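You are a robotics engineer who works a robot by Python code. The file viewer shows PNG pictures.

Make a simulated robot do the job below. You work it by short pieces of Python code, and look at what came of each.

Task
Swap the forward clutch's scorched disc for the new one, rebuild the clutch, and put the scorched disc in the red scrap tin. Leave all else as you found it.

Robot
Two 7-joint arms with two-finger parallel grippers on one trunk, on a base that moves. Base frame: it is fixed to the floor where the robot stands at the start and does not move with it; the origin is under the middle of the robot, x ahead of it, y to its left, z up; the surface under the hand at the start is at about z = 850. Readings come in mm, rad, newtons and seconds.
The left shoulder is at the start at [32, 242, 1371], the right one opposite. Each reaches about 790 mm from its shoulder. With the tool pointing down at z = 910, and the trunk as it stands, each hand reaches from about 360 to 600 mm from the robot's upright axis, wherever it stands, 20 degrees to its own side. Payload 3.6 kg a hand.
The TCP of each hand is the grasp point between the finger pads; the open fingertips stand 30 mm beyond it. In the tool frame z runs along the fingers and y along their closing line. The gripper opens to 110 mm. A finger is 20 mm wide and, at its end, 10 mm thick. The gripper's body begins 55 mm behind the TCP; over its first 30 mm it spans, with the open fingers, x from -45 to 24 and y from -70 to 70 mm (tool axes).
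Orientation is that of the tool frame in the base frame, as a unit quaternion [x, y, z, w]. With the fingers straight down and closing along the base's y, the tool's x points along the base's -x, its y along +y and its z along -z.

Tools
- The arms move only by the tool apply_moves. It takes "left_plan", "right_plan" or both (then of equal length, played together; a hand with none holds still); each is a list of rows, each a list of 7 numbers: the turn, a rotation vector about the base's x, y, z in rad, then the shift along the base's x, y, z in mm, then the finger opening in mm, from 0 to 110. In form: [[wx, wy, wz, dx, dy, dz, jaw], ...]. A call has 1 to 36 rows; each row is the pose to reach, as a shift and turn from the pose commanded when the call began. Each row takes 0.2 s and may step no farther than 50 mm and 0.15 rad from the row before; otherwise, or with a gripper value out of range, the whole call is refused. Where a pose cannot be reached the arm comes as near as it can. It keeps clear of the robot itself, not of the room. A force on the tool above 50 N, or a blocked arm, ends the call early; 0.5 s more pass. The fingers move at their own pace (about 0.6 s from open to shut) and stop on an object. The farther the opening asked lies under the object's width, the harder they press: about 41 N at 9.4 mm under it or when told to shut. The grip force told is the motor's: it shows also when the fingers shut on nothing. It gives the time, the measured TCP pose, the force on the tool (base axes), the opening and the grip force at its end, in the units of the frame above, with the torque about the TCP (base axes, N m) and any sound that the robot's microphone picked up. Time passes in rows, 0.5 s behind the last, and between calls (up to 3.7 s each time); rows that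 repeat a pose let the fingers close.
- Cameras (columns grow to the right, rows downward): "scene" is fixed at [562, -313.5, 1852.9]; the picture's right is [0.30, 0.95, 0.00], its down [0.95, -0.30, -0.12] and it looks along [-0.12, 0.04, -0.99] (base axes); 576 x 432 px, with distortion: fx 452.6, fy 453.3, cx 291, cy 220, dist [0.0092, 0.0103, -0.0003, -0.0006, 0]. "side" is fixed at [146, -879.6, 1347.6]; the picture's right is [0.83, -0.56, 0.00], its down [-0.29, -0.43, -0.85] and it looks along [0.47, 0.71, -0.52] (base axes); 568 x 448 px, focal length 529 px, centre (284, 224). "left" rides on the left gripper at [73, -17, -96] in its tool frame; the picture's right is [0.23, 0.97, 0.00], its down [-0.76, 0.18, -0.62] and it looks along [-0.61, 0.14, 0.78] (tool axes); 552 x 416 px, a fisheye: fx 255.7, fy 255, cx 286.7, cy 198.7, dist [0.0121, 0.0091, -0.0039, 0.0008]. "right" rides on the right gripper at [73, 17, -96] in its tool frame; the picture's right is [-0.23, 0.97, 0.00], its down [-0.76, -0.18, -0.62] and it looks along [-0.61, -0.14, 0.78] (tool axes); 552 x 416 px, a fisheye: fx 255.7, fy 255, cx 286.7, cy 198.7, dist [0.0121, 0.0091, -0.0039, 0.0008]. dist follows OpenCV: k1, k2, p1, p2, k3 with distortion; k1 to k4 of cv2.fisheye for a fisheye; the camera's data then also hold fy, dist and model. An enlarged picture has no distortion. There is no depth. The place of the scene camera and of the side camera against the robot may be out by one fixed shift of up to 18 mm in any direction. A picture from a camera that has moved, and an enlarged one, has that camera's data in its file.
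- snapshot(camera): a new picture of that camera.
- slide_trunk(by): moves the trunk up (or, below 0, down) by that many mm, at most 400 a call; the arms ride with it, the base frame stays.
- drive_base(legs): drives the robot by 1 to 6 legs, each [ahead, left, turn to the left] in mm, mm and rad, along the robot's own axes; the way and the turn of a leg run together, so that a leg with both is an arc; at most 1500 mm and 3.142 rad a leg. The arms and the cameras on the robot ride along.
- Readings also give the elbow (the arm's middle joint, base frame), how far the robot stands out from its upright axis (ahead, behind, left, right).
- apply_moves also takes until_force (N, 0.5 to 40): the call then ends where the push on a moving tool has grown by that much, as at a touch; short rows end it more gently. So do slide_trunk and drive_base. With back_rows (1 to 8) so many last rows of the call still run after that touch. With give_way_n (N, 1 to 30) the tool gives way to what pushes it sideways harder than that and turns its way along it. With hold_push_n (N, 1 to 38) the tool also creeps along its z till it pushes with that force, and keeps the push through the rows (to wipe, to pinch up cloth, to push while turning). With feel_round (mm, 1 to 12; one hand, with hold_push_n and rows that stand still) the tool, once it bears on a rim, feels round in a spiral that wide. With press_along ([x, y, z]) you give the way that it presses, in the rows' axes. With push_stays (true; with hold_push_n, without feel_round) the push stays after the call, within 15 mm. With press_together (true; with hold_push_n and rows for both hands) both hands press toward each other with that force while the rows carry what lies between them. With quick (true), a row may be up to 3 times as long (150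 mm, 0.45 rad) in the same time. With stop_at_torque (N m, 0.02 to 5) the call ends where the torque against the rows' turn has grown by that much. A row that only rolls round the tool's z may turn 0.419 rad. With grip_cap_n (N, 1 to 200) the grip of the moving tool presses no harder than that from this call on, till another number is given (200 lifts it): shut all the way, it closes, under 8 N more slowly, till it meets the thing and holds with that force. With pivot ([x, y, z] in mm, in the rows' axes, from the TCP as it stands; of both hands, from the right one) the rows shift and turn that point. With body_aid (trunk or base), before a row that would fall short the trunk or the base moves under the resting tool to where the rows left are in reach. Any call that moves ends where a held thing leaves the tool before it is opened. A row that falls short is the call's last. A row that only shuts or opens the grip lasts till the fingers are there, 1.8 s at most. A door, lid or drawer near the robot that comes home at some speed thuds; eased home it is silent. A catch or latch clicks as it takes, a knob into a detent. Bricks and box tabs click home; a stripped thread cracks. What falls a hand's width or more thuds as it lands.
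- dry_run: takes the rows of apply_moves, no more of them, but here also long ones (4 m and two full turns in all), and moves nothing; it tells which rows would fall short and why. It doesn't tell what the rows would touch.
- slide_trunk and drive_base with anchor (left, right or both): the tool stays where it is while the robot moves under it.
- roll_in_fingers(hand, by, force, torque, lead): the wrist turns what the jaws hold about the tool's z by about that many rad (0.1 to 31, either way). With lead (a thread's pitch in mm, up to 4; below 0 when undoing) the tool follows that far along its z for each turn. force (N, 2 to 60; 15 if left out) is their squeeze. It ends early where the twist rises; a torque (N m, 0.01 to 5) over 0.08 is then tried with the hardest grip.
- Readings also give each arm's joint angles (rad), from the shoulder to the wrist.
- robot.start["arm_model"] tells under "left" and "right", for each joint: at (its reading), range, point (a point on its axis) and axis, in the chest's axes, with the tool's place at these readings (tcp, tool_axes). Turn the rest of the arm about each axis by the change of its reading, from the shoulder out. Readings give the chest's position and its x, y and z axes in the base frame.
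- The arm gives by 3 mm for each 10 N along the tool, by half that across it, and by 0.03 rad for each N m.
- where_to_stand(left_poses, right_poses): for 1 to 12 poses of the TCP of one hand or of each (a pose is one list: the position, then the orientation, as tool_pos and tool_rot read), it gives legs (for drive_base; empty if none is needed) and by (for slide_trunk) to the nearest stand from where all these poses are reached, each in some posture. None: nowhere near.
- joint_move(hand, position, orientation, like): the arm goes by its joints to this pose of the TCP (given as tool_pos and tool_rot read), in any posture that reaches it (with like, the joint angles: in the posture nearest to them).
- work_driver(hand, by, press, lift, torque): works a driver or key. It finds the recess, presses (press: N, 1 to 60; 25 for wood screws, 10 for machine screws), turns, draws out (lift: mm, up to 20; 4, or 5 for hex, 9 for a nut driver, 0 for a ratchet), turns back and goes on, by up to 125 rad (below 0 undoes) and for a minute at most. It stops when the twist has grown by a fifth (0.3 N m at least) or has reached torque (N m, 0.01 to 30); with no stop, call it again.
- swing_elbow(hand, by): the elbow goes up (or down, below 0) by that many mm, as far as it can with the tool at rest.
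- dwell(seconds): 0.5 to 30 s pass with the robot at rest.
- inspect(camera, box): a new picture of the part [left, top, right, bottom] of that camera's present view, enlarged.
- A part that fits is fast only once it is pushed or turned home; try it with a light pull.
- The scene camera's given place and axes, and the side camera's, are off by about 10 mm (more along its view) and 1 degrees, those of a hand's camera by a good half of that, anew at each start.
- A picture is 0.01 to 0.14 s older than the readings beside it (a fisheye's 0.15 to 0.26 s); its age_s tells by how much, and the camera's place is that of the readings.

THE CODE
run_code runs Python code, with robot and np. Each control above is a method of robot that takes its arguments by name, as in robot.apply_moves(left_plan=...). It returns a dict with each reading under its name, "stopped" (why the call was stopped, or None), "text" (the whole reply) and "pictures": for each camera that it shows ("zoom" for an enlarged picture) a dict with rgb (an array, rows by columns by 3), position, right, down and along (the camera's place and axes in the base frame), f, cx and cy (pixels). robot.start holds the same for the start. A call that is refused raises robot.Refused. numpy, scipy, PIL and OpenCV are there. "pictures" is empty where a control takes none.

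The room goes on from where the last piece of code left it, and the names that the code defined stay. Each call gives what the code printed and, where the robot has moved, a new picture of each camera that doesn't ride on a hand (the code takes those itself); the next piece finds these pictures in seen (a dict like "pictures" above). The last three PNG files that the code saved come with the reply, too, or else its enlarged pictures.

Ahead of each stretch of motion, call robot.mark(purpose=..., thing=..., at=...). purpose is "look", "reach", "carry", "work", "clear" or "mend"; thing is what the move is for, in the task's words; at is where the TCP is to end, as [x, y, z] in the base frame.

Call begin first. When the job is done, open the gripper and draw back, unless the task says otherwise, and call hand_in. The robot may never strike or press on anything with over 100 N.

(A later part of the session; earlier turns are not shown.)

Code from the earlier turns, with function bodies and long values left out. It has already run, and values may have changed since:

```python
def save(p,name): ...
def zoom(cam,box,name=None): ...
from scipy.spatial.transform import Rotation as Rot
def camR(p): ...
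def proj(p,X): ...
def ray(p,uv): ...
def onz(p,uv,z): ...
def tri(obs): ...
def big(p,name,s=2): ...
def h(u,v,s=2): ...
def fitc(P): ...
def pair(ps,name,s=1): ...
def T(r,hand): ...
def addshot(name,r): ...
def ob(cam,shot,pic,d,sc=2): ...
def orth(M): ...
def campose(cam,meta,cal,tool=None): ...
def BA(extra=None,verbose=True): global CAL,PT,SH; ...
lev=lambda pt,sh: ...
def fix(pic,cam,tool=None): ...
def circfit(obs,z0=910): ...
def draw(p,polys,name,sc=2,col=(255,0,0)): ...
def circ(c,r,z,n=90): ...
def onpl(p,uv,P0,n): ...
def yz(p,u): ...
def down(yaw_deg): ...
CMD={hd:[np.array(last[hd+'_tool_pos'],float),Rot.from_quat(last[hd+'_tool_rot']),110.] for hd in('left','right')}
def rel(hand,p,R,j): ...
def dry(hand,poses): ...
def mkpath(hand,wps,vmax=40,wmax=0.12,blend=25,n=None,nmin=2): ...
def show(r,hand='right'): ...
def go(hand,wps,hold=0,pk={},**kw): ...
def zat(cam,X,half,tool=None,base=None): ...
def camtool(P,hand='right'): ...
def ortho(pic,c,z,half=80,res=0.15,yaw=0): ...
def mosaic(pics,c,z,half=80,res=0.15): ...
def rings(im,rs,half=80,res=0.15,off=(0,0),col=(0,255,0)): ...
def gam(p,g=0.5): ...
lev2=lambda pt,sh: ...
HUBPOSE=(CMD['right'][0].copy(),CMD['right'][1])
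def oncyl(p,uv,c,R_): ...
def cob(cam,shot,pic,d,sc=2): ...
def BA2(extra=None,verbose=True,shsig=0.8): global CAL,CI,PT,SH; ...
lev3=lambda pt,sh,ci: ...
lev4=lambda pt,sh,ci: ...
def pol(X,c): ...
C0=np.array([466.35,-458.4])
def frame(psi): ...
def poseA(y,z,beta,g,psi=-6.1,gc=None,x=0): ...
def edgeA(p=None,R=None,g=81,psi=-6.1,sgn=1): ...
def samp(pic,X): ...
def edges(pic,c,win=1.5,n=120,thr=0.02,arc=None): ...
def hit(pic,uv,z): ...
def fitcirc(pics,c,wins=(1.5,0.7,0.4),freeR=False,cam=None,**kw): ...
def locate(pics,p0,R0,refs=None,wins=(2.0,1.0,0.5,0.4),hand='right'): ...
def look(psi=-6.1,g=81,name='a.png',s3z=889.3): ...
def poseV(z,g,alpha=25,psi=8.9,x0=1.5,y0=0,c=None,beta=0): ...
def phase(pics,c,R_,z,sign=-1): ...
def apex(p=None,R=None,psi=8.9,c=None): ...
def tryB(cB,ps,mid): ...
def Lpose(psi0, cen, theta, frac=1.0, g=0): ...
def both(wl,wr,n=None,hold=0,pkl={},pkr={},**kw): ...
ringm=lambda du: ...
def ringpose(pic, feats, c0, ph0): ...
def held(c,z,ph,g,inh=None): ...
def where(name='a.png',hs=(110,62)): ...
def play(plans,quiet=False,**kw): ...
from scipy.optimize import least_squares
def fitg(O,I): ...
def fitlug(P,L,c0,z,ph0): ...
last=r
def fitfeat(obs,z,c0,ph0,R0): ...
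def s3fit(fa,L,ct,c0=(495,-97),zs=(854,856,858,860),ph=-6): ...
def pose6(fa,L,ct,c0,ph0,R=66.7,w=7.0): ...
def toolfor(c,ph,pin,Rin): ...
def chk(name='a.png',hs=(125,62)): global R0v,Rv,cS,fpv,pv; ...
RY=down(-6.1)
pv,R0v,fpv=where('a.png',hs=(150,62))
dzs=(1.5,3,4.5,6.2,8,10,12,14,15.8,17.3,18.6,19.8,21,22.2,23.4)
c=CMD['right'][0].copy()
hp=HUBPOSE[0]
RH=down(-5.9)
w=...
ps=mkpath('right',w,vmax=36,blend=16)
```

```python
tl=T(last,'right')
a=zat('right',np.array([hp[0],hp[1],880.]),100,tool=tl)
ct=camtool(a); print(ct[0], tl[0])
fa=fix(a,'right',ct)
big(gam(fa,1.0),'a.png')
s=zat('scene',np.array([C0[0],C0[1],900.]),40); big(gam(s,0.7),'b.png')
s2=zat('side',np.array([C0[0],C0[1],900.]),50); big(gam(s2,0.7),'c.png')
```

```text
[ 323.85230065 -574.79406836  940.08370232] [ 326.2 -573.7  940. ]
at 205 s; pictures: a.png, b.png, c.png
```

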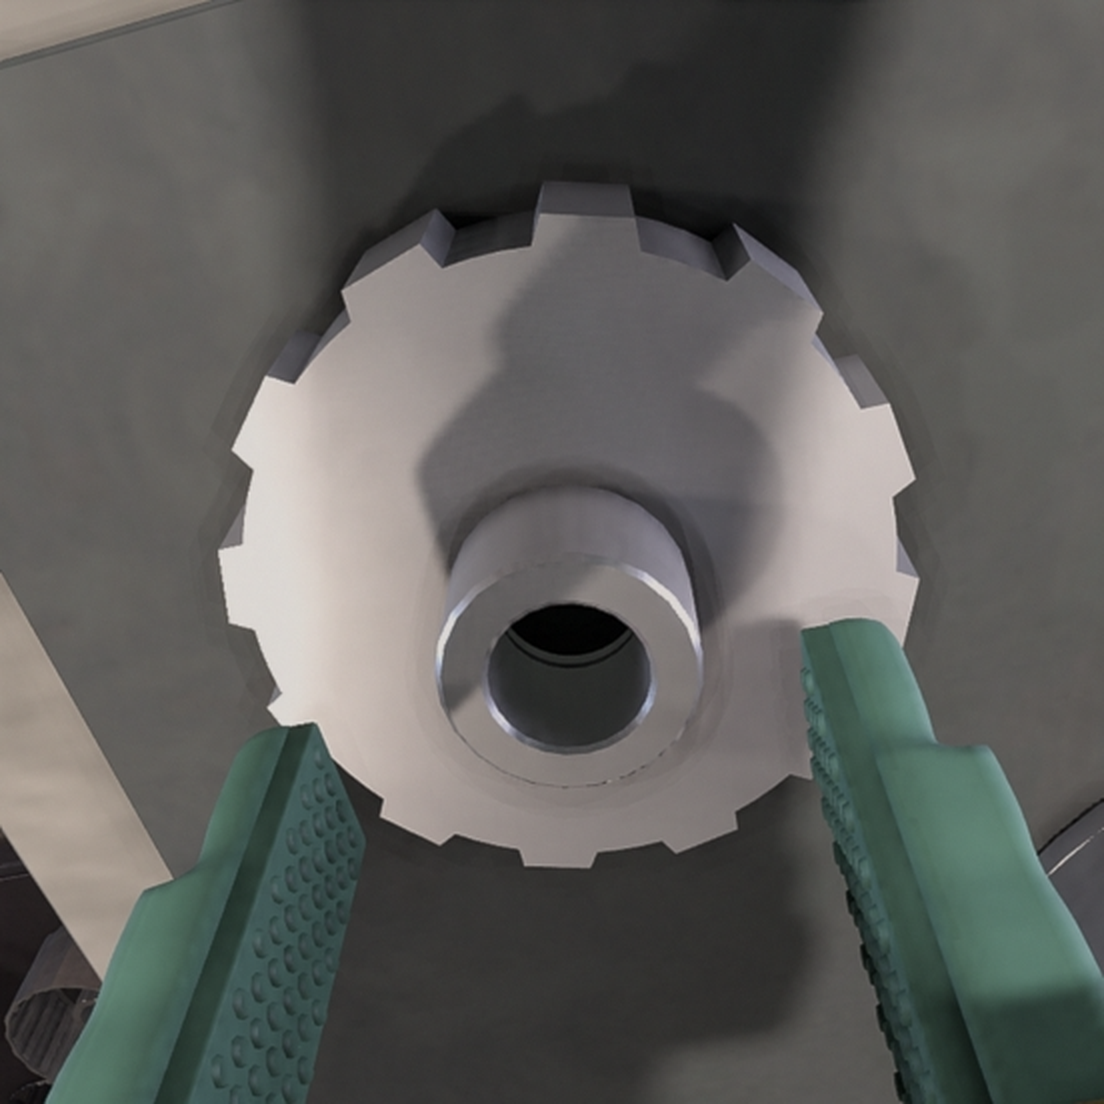

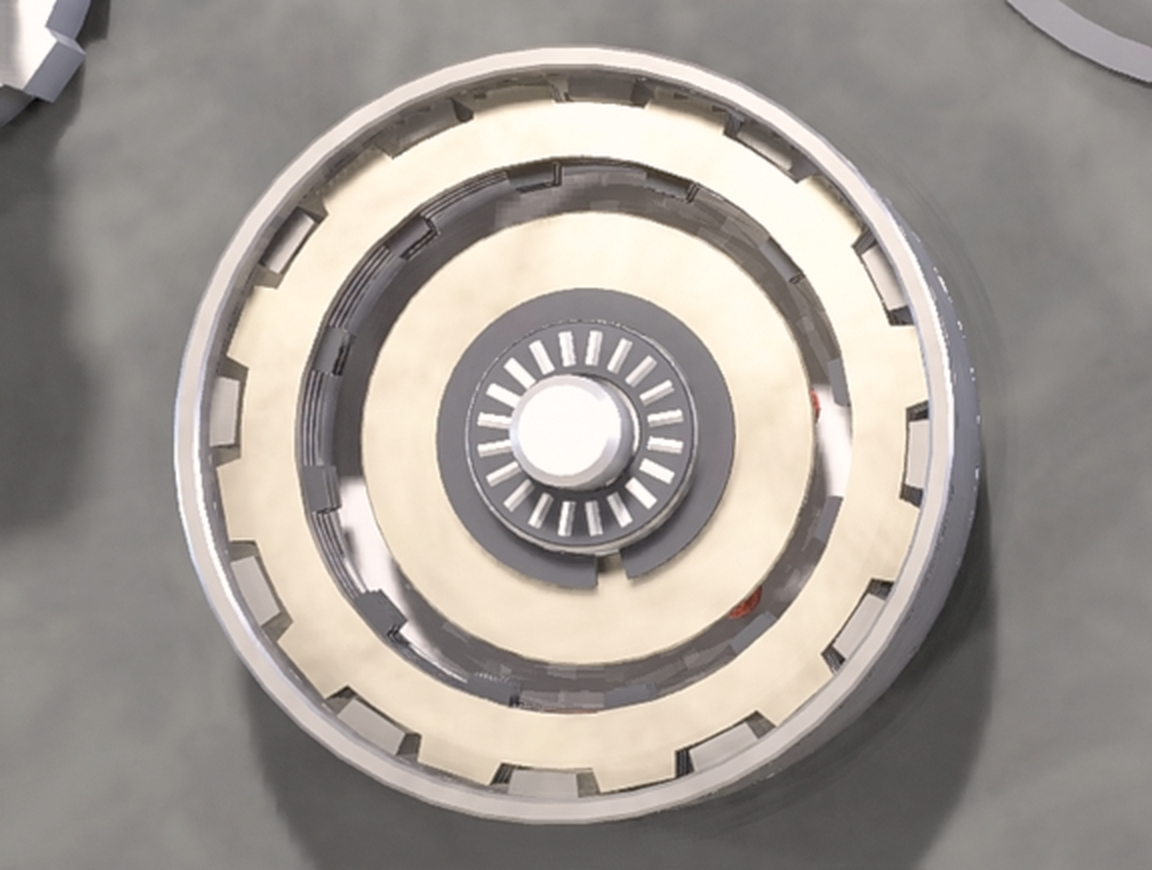

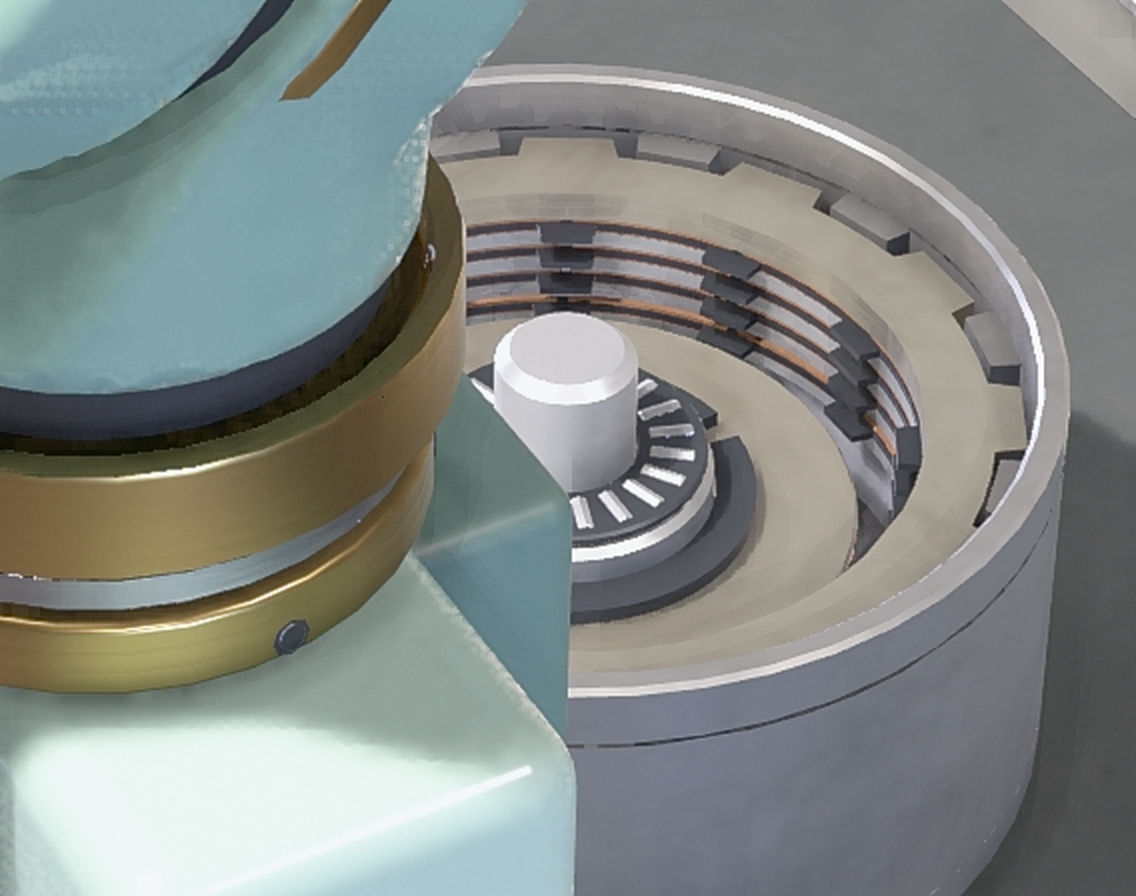

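```python
HT=[((537,213),(635,218)),((418,243),(341,292)),((268,376),(231,450)),((219,551),(228,623)),((751,257),(823,312)),((889,404),(915,478)),((380,817),(440,846)),((524,866),(590,868)),((677,854),(736,829))]
HR=[((532,245),(443,267)),((351,321),(295,383)),((253,470),(243,545)),((640,250),(726,280)),((815,334),(861,408)),((893,497),(897,572)),((455,834),(519,849)),((596,852),(661,840))]
for z in (877,878,879,880):
    a1=fitfeat([(fa,l) for l in HT],z,hp[:2],-21,51.2); a2=fitfeat([(fa,l) for l in HR],z,hp[:2],-6,47.5)
    print(z,a1,a2)
z=878.5
print('tooth w',np.round([np.linalg.norm(onz(fa,h(*l[0]),z)-onz(fa,h(*l[1]),z)) for l in HT],1),'gap w',np.round([np.linalg.norm(onz(fa,h(*l[0]),z)-onz(fa,h(*l[1]),z)) for l in HR],1))
for R0_ in (11,17.2):
    f=fitcirc([fa],[hp[0],hp[1],901.5,R0_],freeR=True); print(np.round(f[0],2),f[1:])
```

```text
877 (array([ 320.88, -573.54,  -20.91,   50.23]), np.float64(0.05)) (array([ 320.78, -573.43,   -5.97,   46.84]), np.float64(0.12))
878 (array([ 320.41, -573.38,  -20.91,   49.91]), np.float64(0.05)) (array([ 320.31, -573.27,   -5.97,   46.54]), np.float64(0.12))
879 (array([ 319.94, -573.22,  -20.91,   49.59]), np.float64(0.05)) (array([ 319.84, -573.12,   -5.97,   46.25]), np.float64(0.12))
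880 (array([ 319.47, -573.06,  -20.91,   49.27]), np.float64(0.05)) (array([ 319.37, -572.96,   -5.97,   45.95]), np.float64(0.12))
tooth w [11.6 11.3 11.5 11.2 11.4 11.1 11.3 11.3 10.9] gap w [11.1 11.  11.1 11.1 11.6 11.2 11.1 11.2]
[ 321.76 -574.02  901.5    10.38] (19, 0.08846084237498708)
[ 320.43 -573.41  901.5    16.77] (39, 0.04964316545485303)
at 205 s; pictures: none, as the robot has not moved
```

```python
c=CMD['right'][0].copy()
tg=np.array([c[0]-2.5,c[1]+1.1,910.6])
r=play({'right':[(tg+[0.8,-0.3,22],RH,58),(tg+[0,0,12],RH,58),(tg+[0,0,4],RH,52),(tg,RH,46)]})
r=play({'right':[(tg,RH,20),(tg,RH,20)]})
```

```text
t 206.0 right pos [ 323.3 -574.3  911.2] err [ 2.5 -0.8  0.6] [ 0.46 -0.02 -0.17] F [0.5, -0.1, 0.0] M [0.01, -0.01, 0.02] gap 45.6 gf 0.0 STOP: None []
t 207.2 right pos [ 322.9 -574.   910.7] err [ 2.1 -0.5  0.1] [ 0.34 -0.02 -0.17] F [-0.6, -0.1, 0.5] M [-0.04, -0.15, -0.03] gap 35.5 gf 40.9 STOP: None []
at 207 s; pictures: scene, side
```

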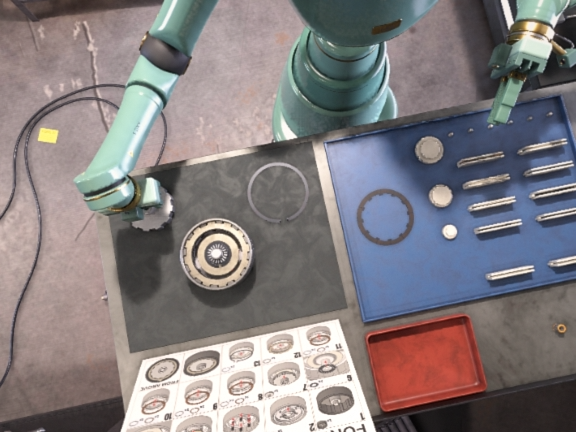

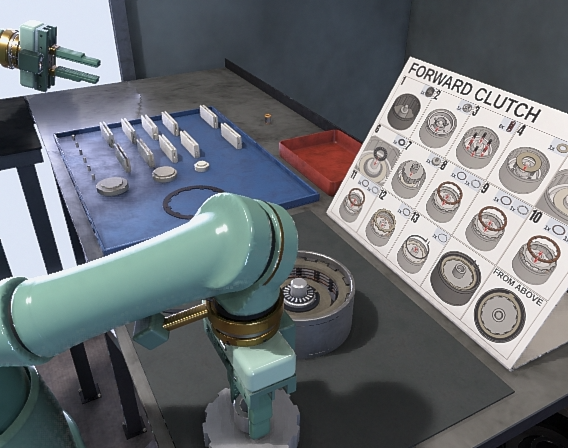

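```python
tl=T(last,'right')
a=zat('right',np.array([321.3,-573.7,877.]),105,tool=tl)
ct=camtool(a); print(ct[0], tl[0])
fa=fix(a,'right',ct)
big(gam(fa,1.0),'a.png')
s2=zat('side',np.array([321,-574,880.]),55); big(gam(s2,0.8),'b.png')
```

```text
[ 321.38447208 -574.45607398  910.75355398] [ 322.9 -574.   910.7]
at 207 s; pictures: a.png, b.png
```

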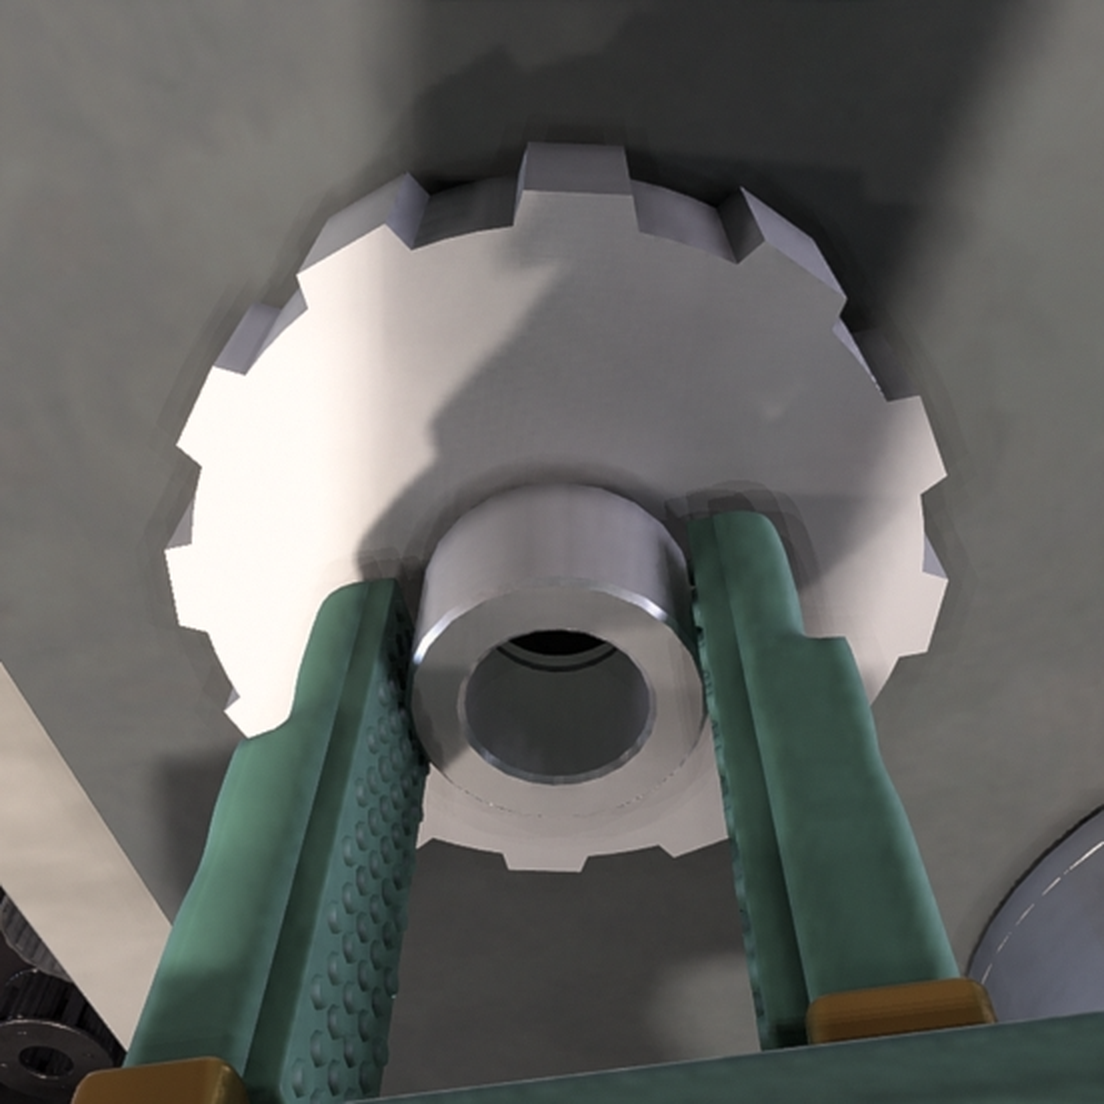

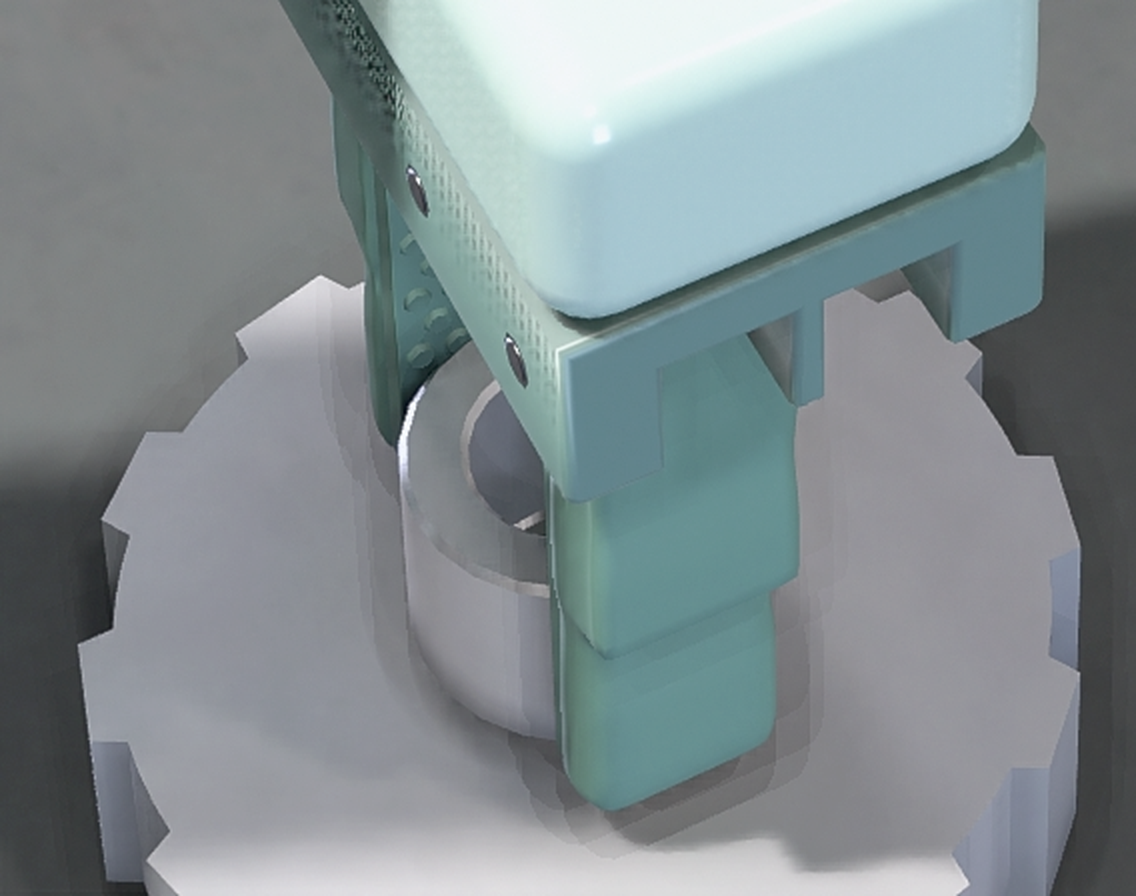

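```python
HT2=[((522,190),(631,195)),((385,224),(296,275)),((214,367),(176,446)),((165,550),(179,625)),((765,236),(847,297)),((919,396),(947,476)),((948,580),(928,652)),((510,869),(581,872))]
HR2=[((513,226),(412,250)),((306,308),(245,374)),((203,467),(191,544)),((638,231),(738,264)),((832,327),(887,401)),((920,496),(923,572)),((433,838),(503,853)),((586,857),(659,845))]
for z in (874,876,877,878,880):
    print(z,fitfeat([(fa,l) for l in HT2],z,hp[:2],-21,51.2),fitfeat([(fa,l) for l in HR2],z,hp[:2],-6,47.5))
for R0_ in (11,17.2):
  for z in (899,901):
    f=fitcirc([fa],[321.3,-574.2,z,R0_],freeR=True); print(np.round(f[0],2),f[1:])
faH,ctH=fa,ct
PD=fpv[0]
SP=[(517,84),(644,88),(212,196),(307,137),(101,337),(68,417),(846,165),(925,232),(1030,365),(1046,455)]
PR=[(491,96),(668,103),(340,135),(204,219),(120,318),(77,436),(817,159),(941,252),(1010,357),(1040,478)]
for u in SP: print('sp',u,np.round(pol(onz(PD,h(*u),907.4),C0),2))
for u in PR: print('pp',u,np.round(pol(onz(PD,h(*u),907.1),C0),2))
```

```text
874 (array([ 323.84, -574.77,  -21.03,   51.7 ]), np.float64(0.07)) (array([ 323.81, -574.81,   -6.13,   48.19]), np.float64(0.07))
876 (array([ 322.64, -574.35,  -21.03,   50.92]), np.float64(0.07)) (array([ 322.61, -574.39,   -6.13,   47.45]), np.float64(0.07))
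877 (array([ 322.04, -574.15,  -21.03,   50.52]), np.float64(0.07)) (array([ 322.01, -574.18,   -6.13,   47.09]), np.float64(0.07))
878 (array([ 321.44, -573.94,  -21.03,   50.13]), np.float64(0.07)) (array([ 321.4 , -573.98,   -6.13,   46.72]), np.float64(0.07))
880 (array([ 320.24, -573.52,  -21.03,   49.34]), np.float64(0.07)) (array([ 320.2 , -573.56,   -6.13,   45.99]), np.float64(0.06))
[ 322.33 -574.31  899.     10.79] (78, 0.010326438040864971)
[ 321.62 -574.13  901.     11.24] (61, 0.04207482687529662)
[ 322.24 -574.26  899.     17.67] (31, 0.04647143261606956)
[ 321.66 -574.03  901.     16.92] (38, 0.04519499634304047)
sp (517, 84) [ 63.38 164.4 ]
sp (644, 88) [ 63.55 153.5 ]
sp (212, 196) [  63.46 -165.6 ]
sp (307, 137) [  63.42 -176.3 ]
sp (101, 337) [  63.18 -146.  ]
sp (68, 417) [  63.67 -135.4 ]
sp (846, 165) [ 63.27 134.  ]
sp (925, 232) [ 62.85 123.7 ]
sp (1030, 365) [ 64.04 105.  ]
sp (1046, 455) [63.33 93.9 ]
pp (491, 96) [ 62.49 166.8 ]
pp (668, 103) [ 62.61 151.1 ]
pp (340, 135) [  62.39 -179.1 ]
pp (204, 219) [  62.33 -163.3 ]
pp (120, 318) [  62.45 -148.9 ]
pp (77, 436) [  62.39 -133.4 ]
pp (817, 159) [ 62.42 136.5 ]
pp (941, 252) [ 62.61 120.9 ]
pp (1010, 357) [ 62.56 106.8 ]
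pp (1040, 478) [62.51 91.  ]
at 207 s; pictures: none, as the robot has not moved
```

```python
Rt=Rot.from_matrix(ctH[1])
pinH=Rt.inv().apply(np.array([322.55,-574.37,876.])-ctH[0]); RinH=Rt.inv()*Rot.from_euler('z',-21.03,degrees=True)
print(pinH)
pH,RHd=toolfor([C0[0]-0.35,C0[1]-0.2,950.],-20.95,pinH,RinH)
RHc=Rot.from_rotvec(np.radians([-0.1,-0.15,0]))*RHd
print(pH,np.degrees((RHc*RH.inv()).as_rotvec()))
tg=pH+np.array([-1.0,1.3,3.0])
c=CMD['right'][0].copy()
robot.mark(purpose='carry',thing='clutch hub back into the drum',at=[float(pH[0]),float(pH[1]),941.])
w=[(np.array([c[0],c[1],1002.]),RH,20),(np.array([tg[0],tg[1],1002.]),RHc,20),(tg,RHc,20)]
pre=[(c+[0,0,4],RH,20)]
CMD['right'][0]=pre[-1][0].copy(); ps=pre+mkpath('right',w,vmax=28,blend=18); CMD['right'][0]=c.copy()
for q in ps: print(np.round(q[0],1), round(np.linalg.norm(q[0][:2]-C0[:2]),1))
r=play({'right':ps})
```

```text
[-1.18166825  0.04778979 34.75308266]
[ 464.83459339 -458.68770128  984.75355398] [ 0.17323728 -0.12554097 -0.19266072]
[ 320.8 -573.5  914.6] 185.6
[ 320.8 -573.5  922.5] 185.6
[ 320.8 -573.5  940.2] 185.6
[ 320.8 -573.5  963.6] 185.6
[ 321.1 -573.3  986.7] 185.2
[ 328.7 -567.1 1000.4] 175.3
[ 345.7 -553.3 1002. ] 153.5
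[ 363.9 -538.5 1002. ] 130.0
[ 382.2 -523.7 1002. ] 106.6
[ 400.4 -508.9 1002. ] 83.1
[ 418.6 -494.1 1002. ] 59.6
[ 436.8 -479.3 1002. ] 36.2
[ 454.3 -465.1 1001. ] 13.8
[ 463.7 -457.5  995.5] 2.8
[ 463.8 -457.4  987.8] 2.7
t 210.7 right pos [ 466.  -457.5  989. ] err [ 2.2 -0.1  1.2] [0.28 0.1  0.02] F [0.3, -0.4, -5.9] M [0.01, 0.0, 0.0] gap 35.5 gf 41.1 STOP: None []
at 211 s; pictures: scene, side
```

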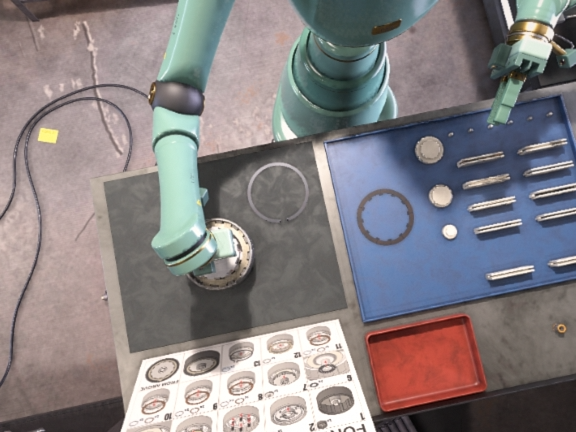

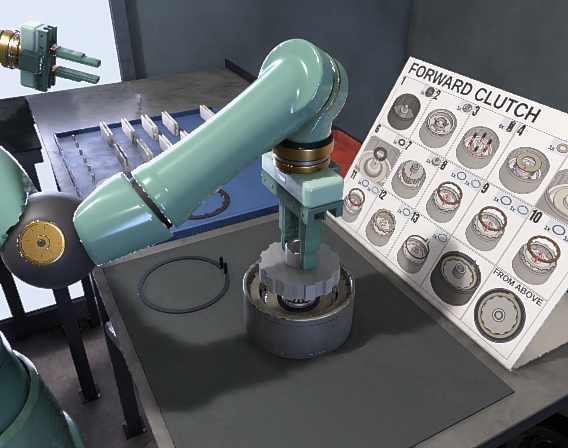

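```python
tl=T(last,'right')
a=zat('right',np.array([C0[0]-15,C0[1],925.]),110,tool=tl)
ct=camtool(a); print(ct[0], tl[0])
fa=fix(a,'right',ct)
big(gam(fa,0.8),'a.png')
s2=zat('side',np.array([C0[0],C0[1],925.]),55); big(gam(s2,0.8),'b.png')
```

```text
[ 465.03143964 -457.79721296  988.84712271] [ 466.  -457.5  989. ]
at 211 s; pictures: a.png, b.png
```

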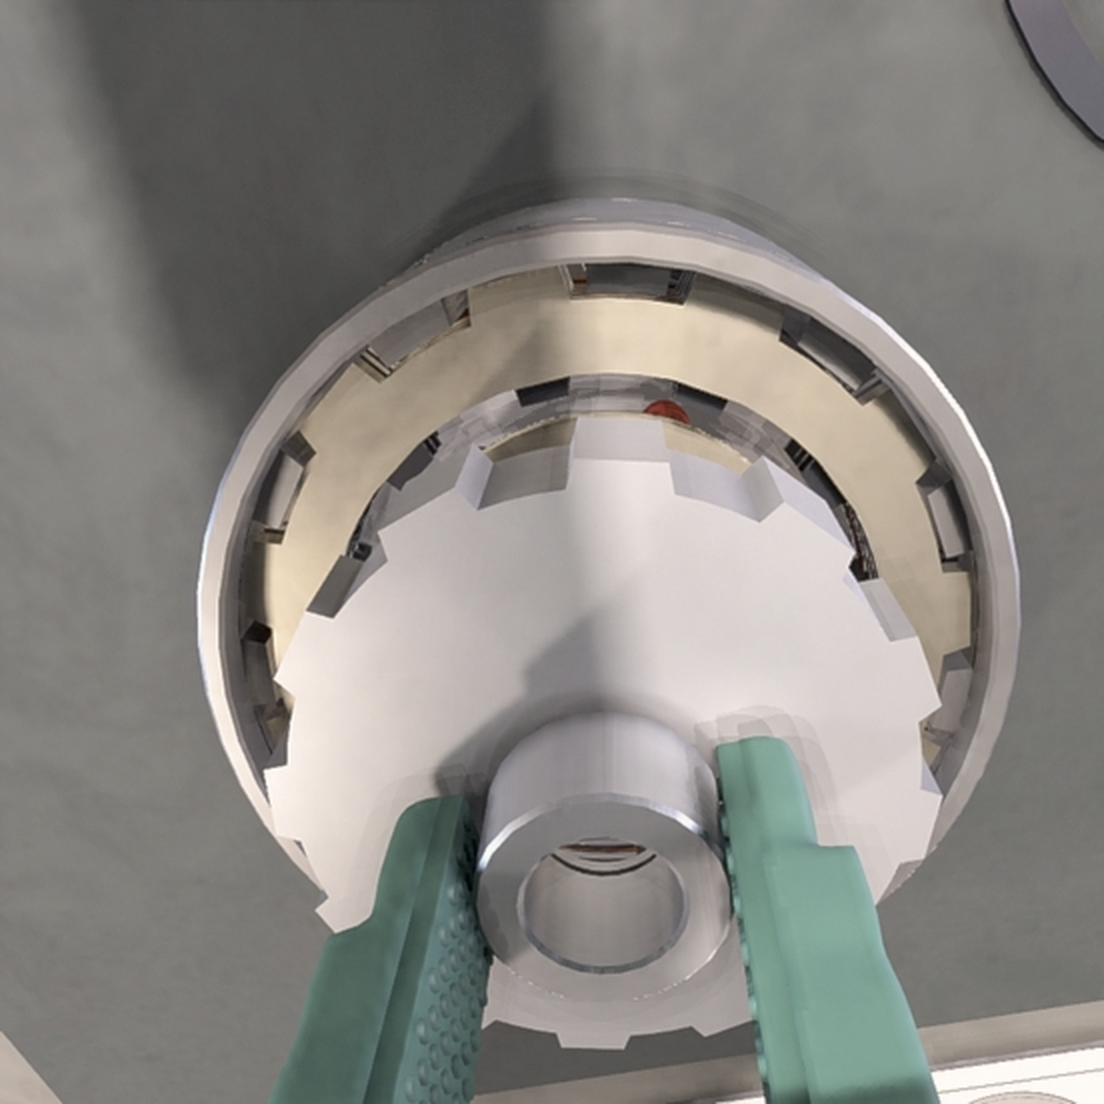

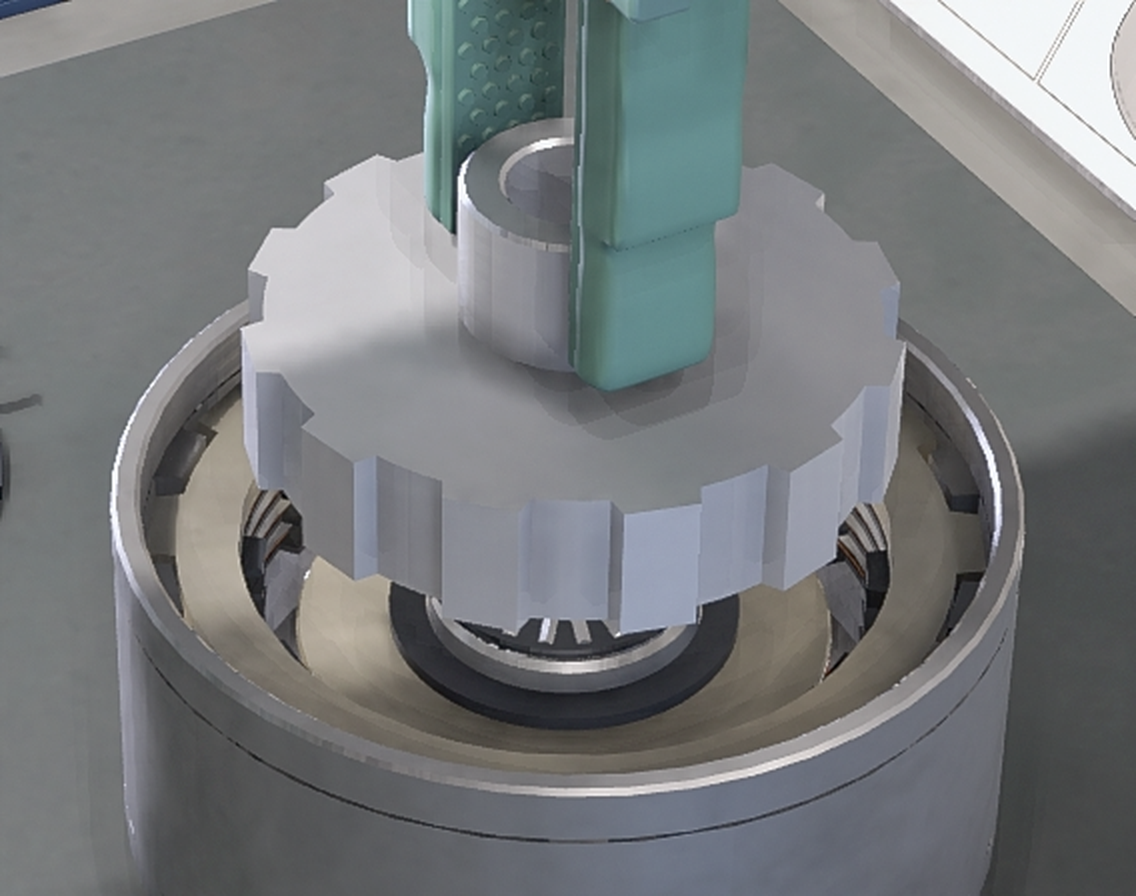

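```python
LM=np.array([onz(PD,h(*u),907.1) for u in PR])
def locLM(a,ct,uvs,idx=None,LMs=None):
    LMs=LM if LMs is None else LMs
    idx=range(len(uvs)) if idx is None else idx
    uv=np.array([h(*u) for u in uvs]); X=LMs[list(idx)]
    def f(x):
        Rm=Rot.from_euler('z',x[3],degrees=True).as_matrix()@ct[1]
        P=fix(a,'right',(x[:3],Rm))
        return np.r_[(np.array([np.ravel(proj(P,p)) for p in X])-uv).ravel(), x[3]*3]
    s=least_squares(f,[*ct[0],0]); p=s.x[:3]; Rv=Rot.from_euler('z',s.x[3],degrees=True)*Rot.from_matrix(ct[1])
    print('vision',np.round(p,2),'dyaw',round(s.x[3],2),'minus cmd',np.round(p-CMD['right'][0],2),'px',np.abs(s.fun).mean().round(2))
    return p,Rv
def hubrep(p,Rv):
    top=p+Rv.apply(pinH); Rh=Rv*RinH; bot=top+Rh.apply([0,0,-24.5])
    print('hub top',np.round(top-np.r_[C0[:2],0],2),'bottom',np.round(bot-np.r_[C0[:2],0],2),'zyx',np.round(Rh.as_euler('zyx',degrees=True),2))
p,Rv=locLM(a,ct,[(570,297),(685,304),(470,324),(381,382),(316,454),(281,543),(779,340),(862,405),(915,482),(942,573)]); hubrep(p,Rv)
HT3=[((570,457),(669,462)),((455,488),(380,532)),((306,611),(274,680)),((264,770),(278,835)),((784,500),(853,553)),((916,636),(941,708)),((942,796),(925,859)),((561,1046),(625,1049))]
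P=fix(a,'right',(p,Rv.as_matrix()))
zt=(p+Rv.apply(pinH))[2]
x=fitfeat([(P,l) for l in HT3],zt,C0,-21,51); print(x[0][:2]-C0[:2],x)
```

```text
vision [ 465.14 -459.05  987.79] dyaw 0.1 minus cmd [ 1.31 -1.66  0.04] px 0.4
hub top [-4.0000e-02 -5.4000e-01  9.5304e+02] bottom [-3.0000e-02 -5.2000e-01  9.2854e+02] zyx [-2.085e+01 -1.000e-02  4.000e-02]
[ 0.02 -0.52] (array([ 466.37, -458.92,  -20.93,   50.78]), np.float64(0.1))
at 211 s; pictures: none, as the robot has not moved
```

```python
c=CMD['right'][0].copy()+np.array([-0.2,-0.2,0])
r=play({'right':[(c+[0,0,-dz],RHc,20) for dz in (3,7.5,12,15.5,18,19.5)]},until_force=4)
```

```text
t 212.9 right pos [ 465.  -457.5  969.1] err [1.4 0.1 0.8] [0.28 0.1  0.02] F [0.1, -0.1, -5.2] M [-0.02, -0.02, 0.03] gap 35.5 gf 40.5 STOP: None []
at 213 s; pictures: scene, side
```

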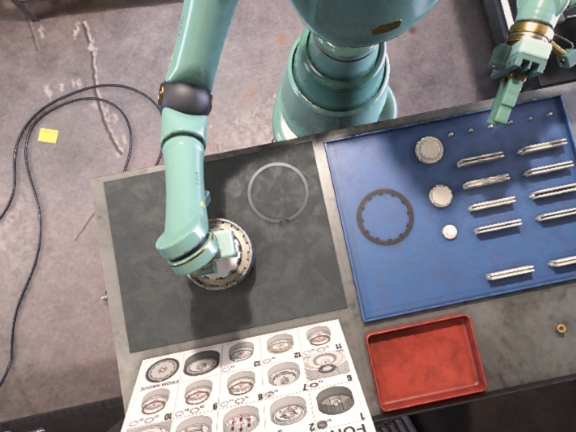

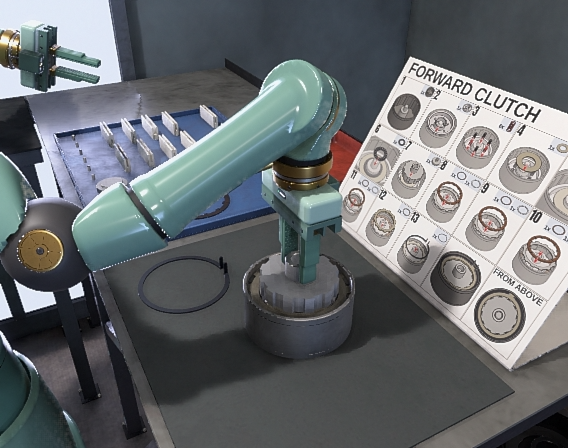

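```python
tl=T(last,'right')
a=zat('right',np.array([C0[0]-20,C0[1],915.]),115,tool=tl)
ct=camtool(a); print(ct[0], tl[0])
fa=fix(a,'right',ct)
big(gam(fa,0.8),'a.png')
```

```text
[ 464.8595728  -459.55584074  968.9370376 ] [ 465.  -457.5  969.1]
at 213 s; pictures: a.png
```

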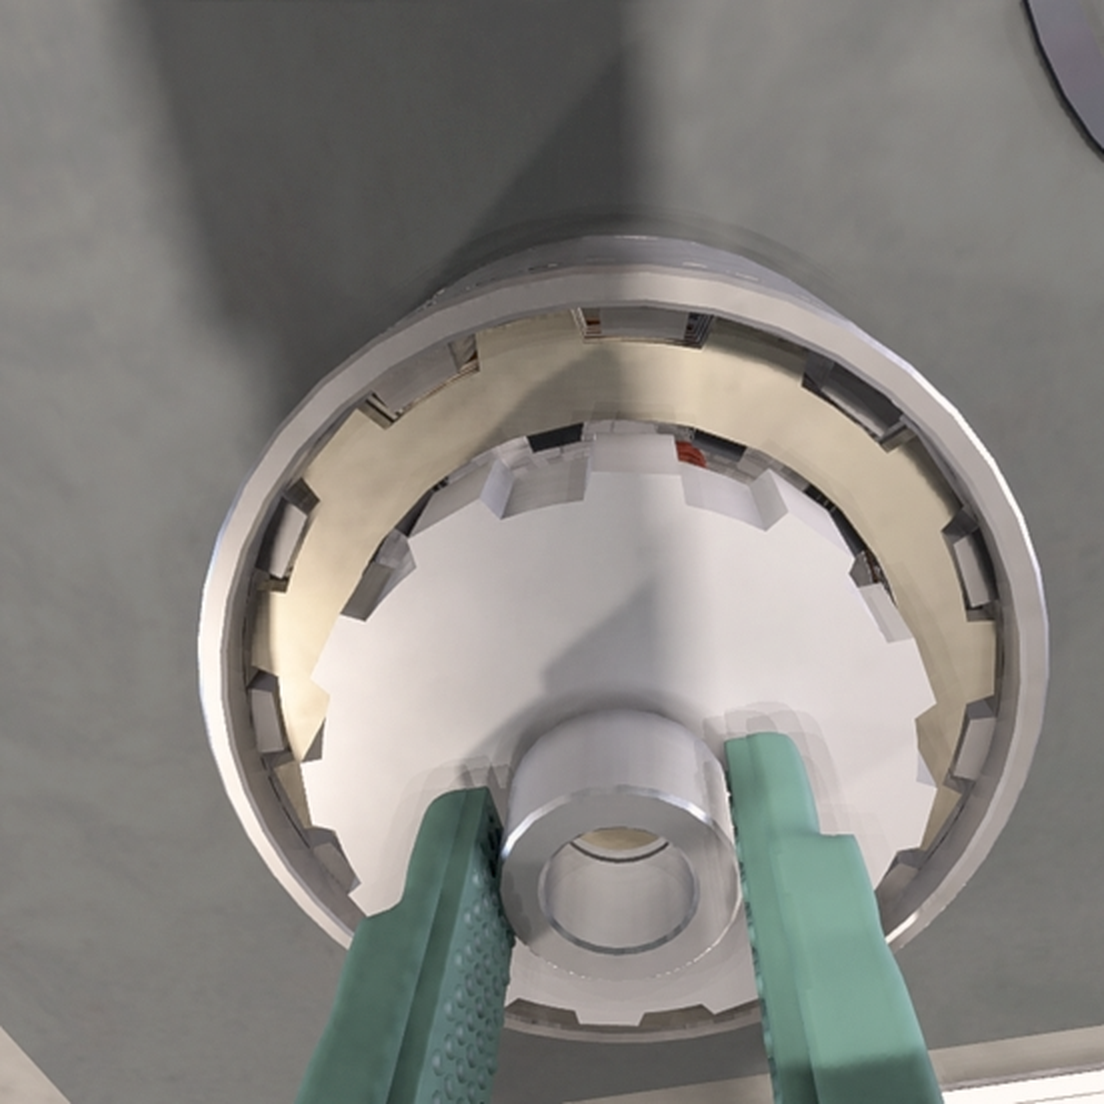

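```python
p,Rv=locLM(a,ct,[(583,341),(702,348),(480,370),(387,429),(320,501),(286,591),(802,386),(890,450),(942,530),(968,622)]); hubrep(p,Rv)
HT3=[((590,471),(680,476)),((480,499),(410,537)),((341,614),(311,679)),((301,763),(312,826)),((788,511),(852,560)),((912,638),(936,706)),((579,1023),(640,1026))]
P=fix(a,'right',(p,Rv.as_matrix()))
zt=(p+Rv.apply(pinH))[2]
x=fitfeat([(P,l) for l in HT3],zt,C0,-21,51); print(x[0][:2]-C0[:2],x)
```

```text
vision [ 464.93 -459.07  967.44] dyaw 0.15 minus cmd [ 1.29 -1.48 -0.81] px 0.4
hub top [-3.0000e-01 -5.4000e-01  9.3269e+02] bottom [-3.3000e-01 -5.0000e-01  9.0819e+02] zyx [-20.91   0.07   0.08]
[-0.22 -0.52] (array([ 466.13, -458.92,  -21.01,   50.75]), np.float64(0.1))
at 213 s; pictures: none, as the robot has not moved
```

```python
c=CMD['right'][0].copy()
dzs=(1.5,3,4.5,6,7.5,9,10.8,12.6,14.4,16.2,18,19.6,21,22.4,23.8,25,26.2,27.4,28.6,29.8,31)
def lat(dz): return np.array([0,np.interp(dz,[0,3,14,21],[0,0.35,0.2,-0.2]),0])+np.array([np.interp(dz,[14,21],[0,-0.2]),0,0])
r=play({'right':[(c+lat(dz)+[0,0,-dz],RHc,20) for dz in dzs]},until_force=4)
print(CMD['right'][0]-c)
```

```text
t 214.9 right pos [ 465.3 -456.2  959.4] err [ 1.7  1.1 -0. ] [0.4  0.1  0.02] F [1.0, -0.6, -3.7] M [0.1, -0.01, -0.01] gap 35.5 gf 41.0 STOP: stopped in row 8 (right hand): the force on the tool changed by as much as was asked; the commanded pose now lies on the row's line, as far along as the tool got []
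[ 0.          0.27022727 -8.85      ]
at 215 s; pictures: scene, side
```

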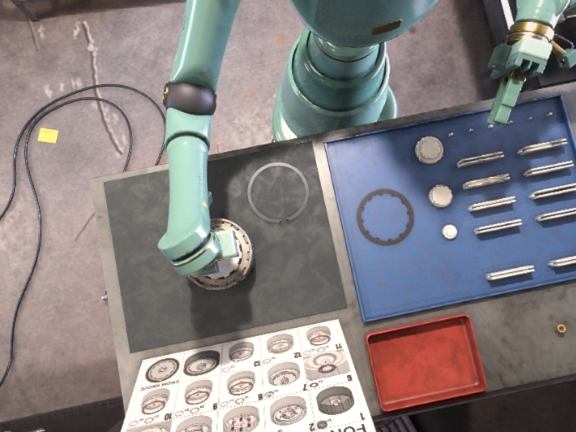

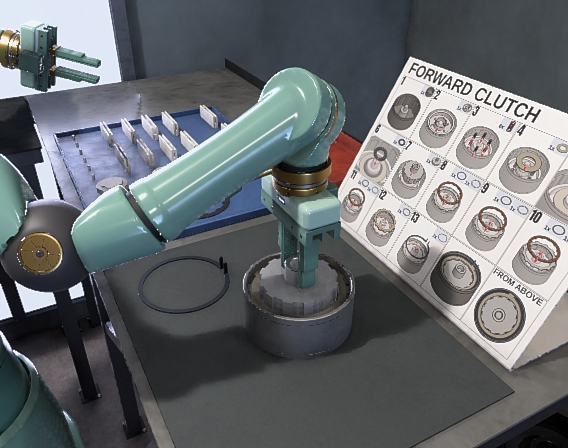

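```python
tl=T(last,'right')
a=zat('right',np.array([C0[0]-20,C0[1],908.]),125,tool=tl)
ct=camtool(a); print(ct[0], tl[0])
fa=fix(a,'right',ct)
big(gam(fa,0.8),'a.png')
s2=zat('side',np.array([C0[0],C0[1],912.]),50); big(gam(s2,0.8),'b.png')
```

```text
[ 465.29787759 -457.12967329  959.98009939] [ 465.3 -456.2  959.4]
at 215 s; pictures: a.png, b.png
```

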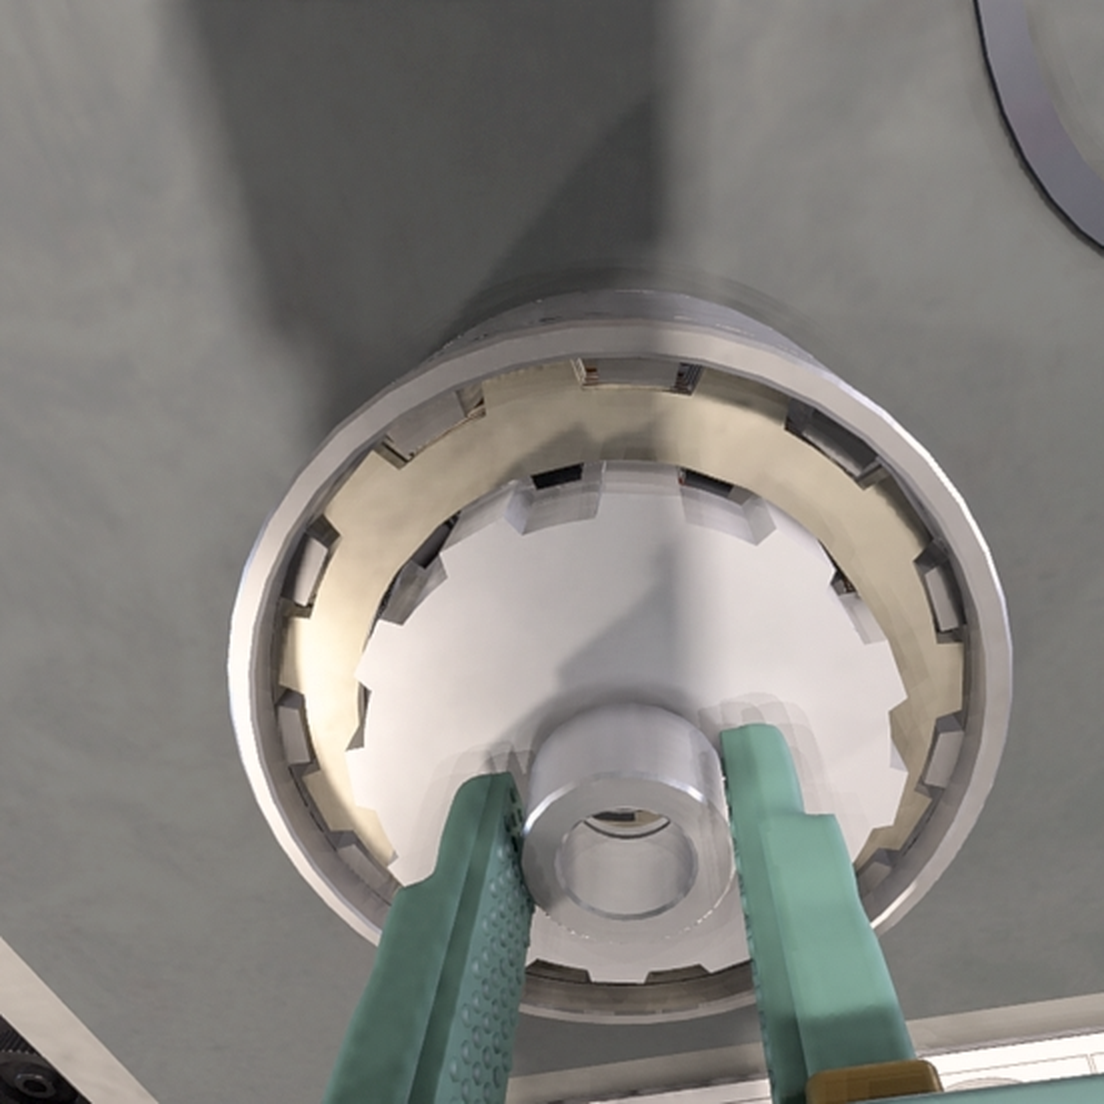

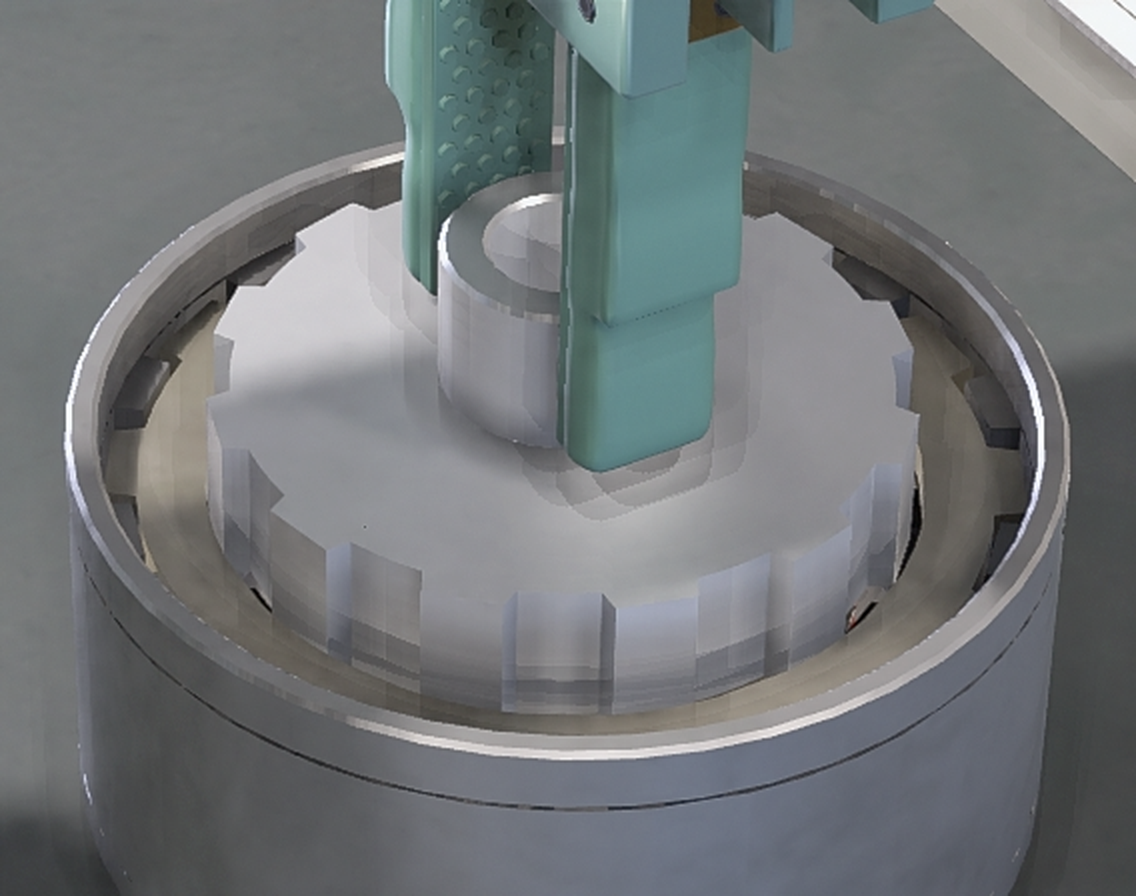

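```python
p,Rv=locLM(a,ct,[(583,389),(693,395),(486,416),(401,468),(338,534),(308,617),(785,430),(865,489),(912,562),(936,646)]); hubrep(p,Rv)
HT3=[((600,492),(681,496)),((505,517),(441,551)),((380,619),(355,677)),((345,751),(356,809)),((777,528),(835,572)),((889,641),(909,700)),((907,771),(893,824)),((592,981),(646,984))]
P=fix(a,'right',(p,Rv.as_matrix()))
zt=(p+Rv.apply(pinH))[2]
x=fitfeat([(P,l) for l in HT3],zt,C0,-21,51); print(x[0][:2]-C0[:2],x)
a2=zat('right',np.array([C0[0]-48,C0[1]+10,905.]),40,tool=tl); big(gam(a2,0.6),'a.png')
s=zat('scene',np.array([C0[0],C0[1]+35,905.]),26); big(gam(s,0.7),'b.png')
```

```text
vision [ 465.11 -457.12  959.28] dyaw 0.3 minus cmd [ 1.48  0.2  -0.13] px 0.51
hub top [-7.0000e-02  1.4800e+00  9.2452e+02] bottom [-7.0000e-02  1.5600e+00  9.0002e+02] zyx [-20.71  -0.     0.18]
[0.11 1.6 ] (array([ 466.46, -456.8 ,  -20.76,   50.85]), np.float64(0.15))
at 215 s; pictures: a.png, b.png
```

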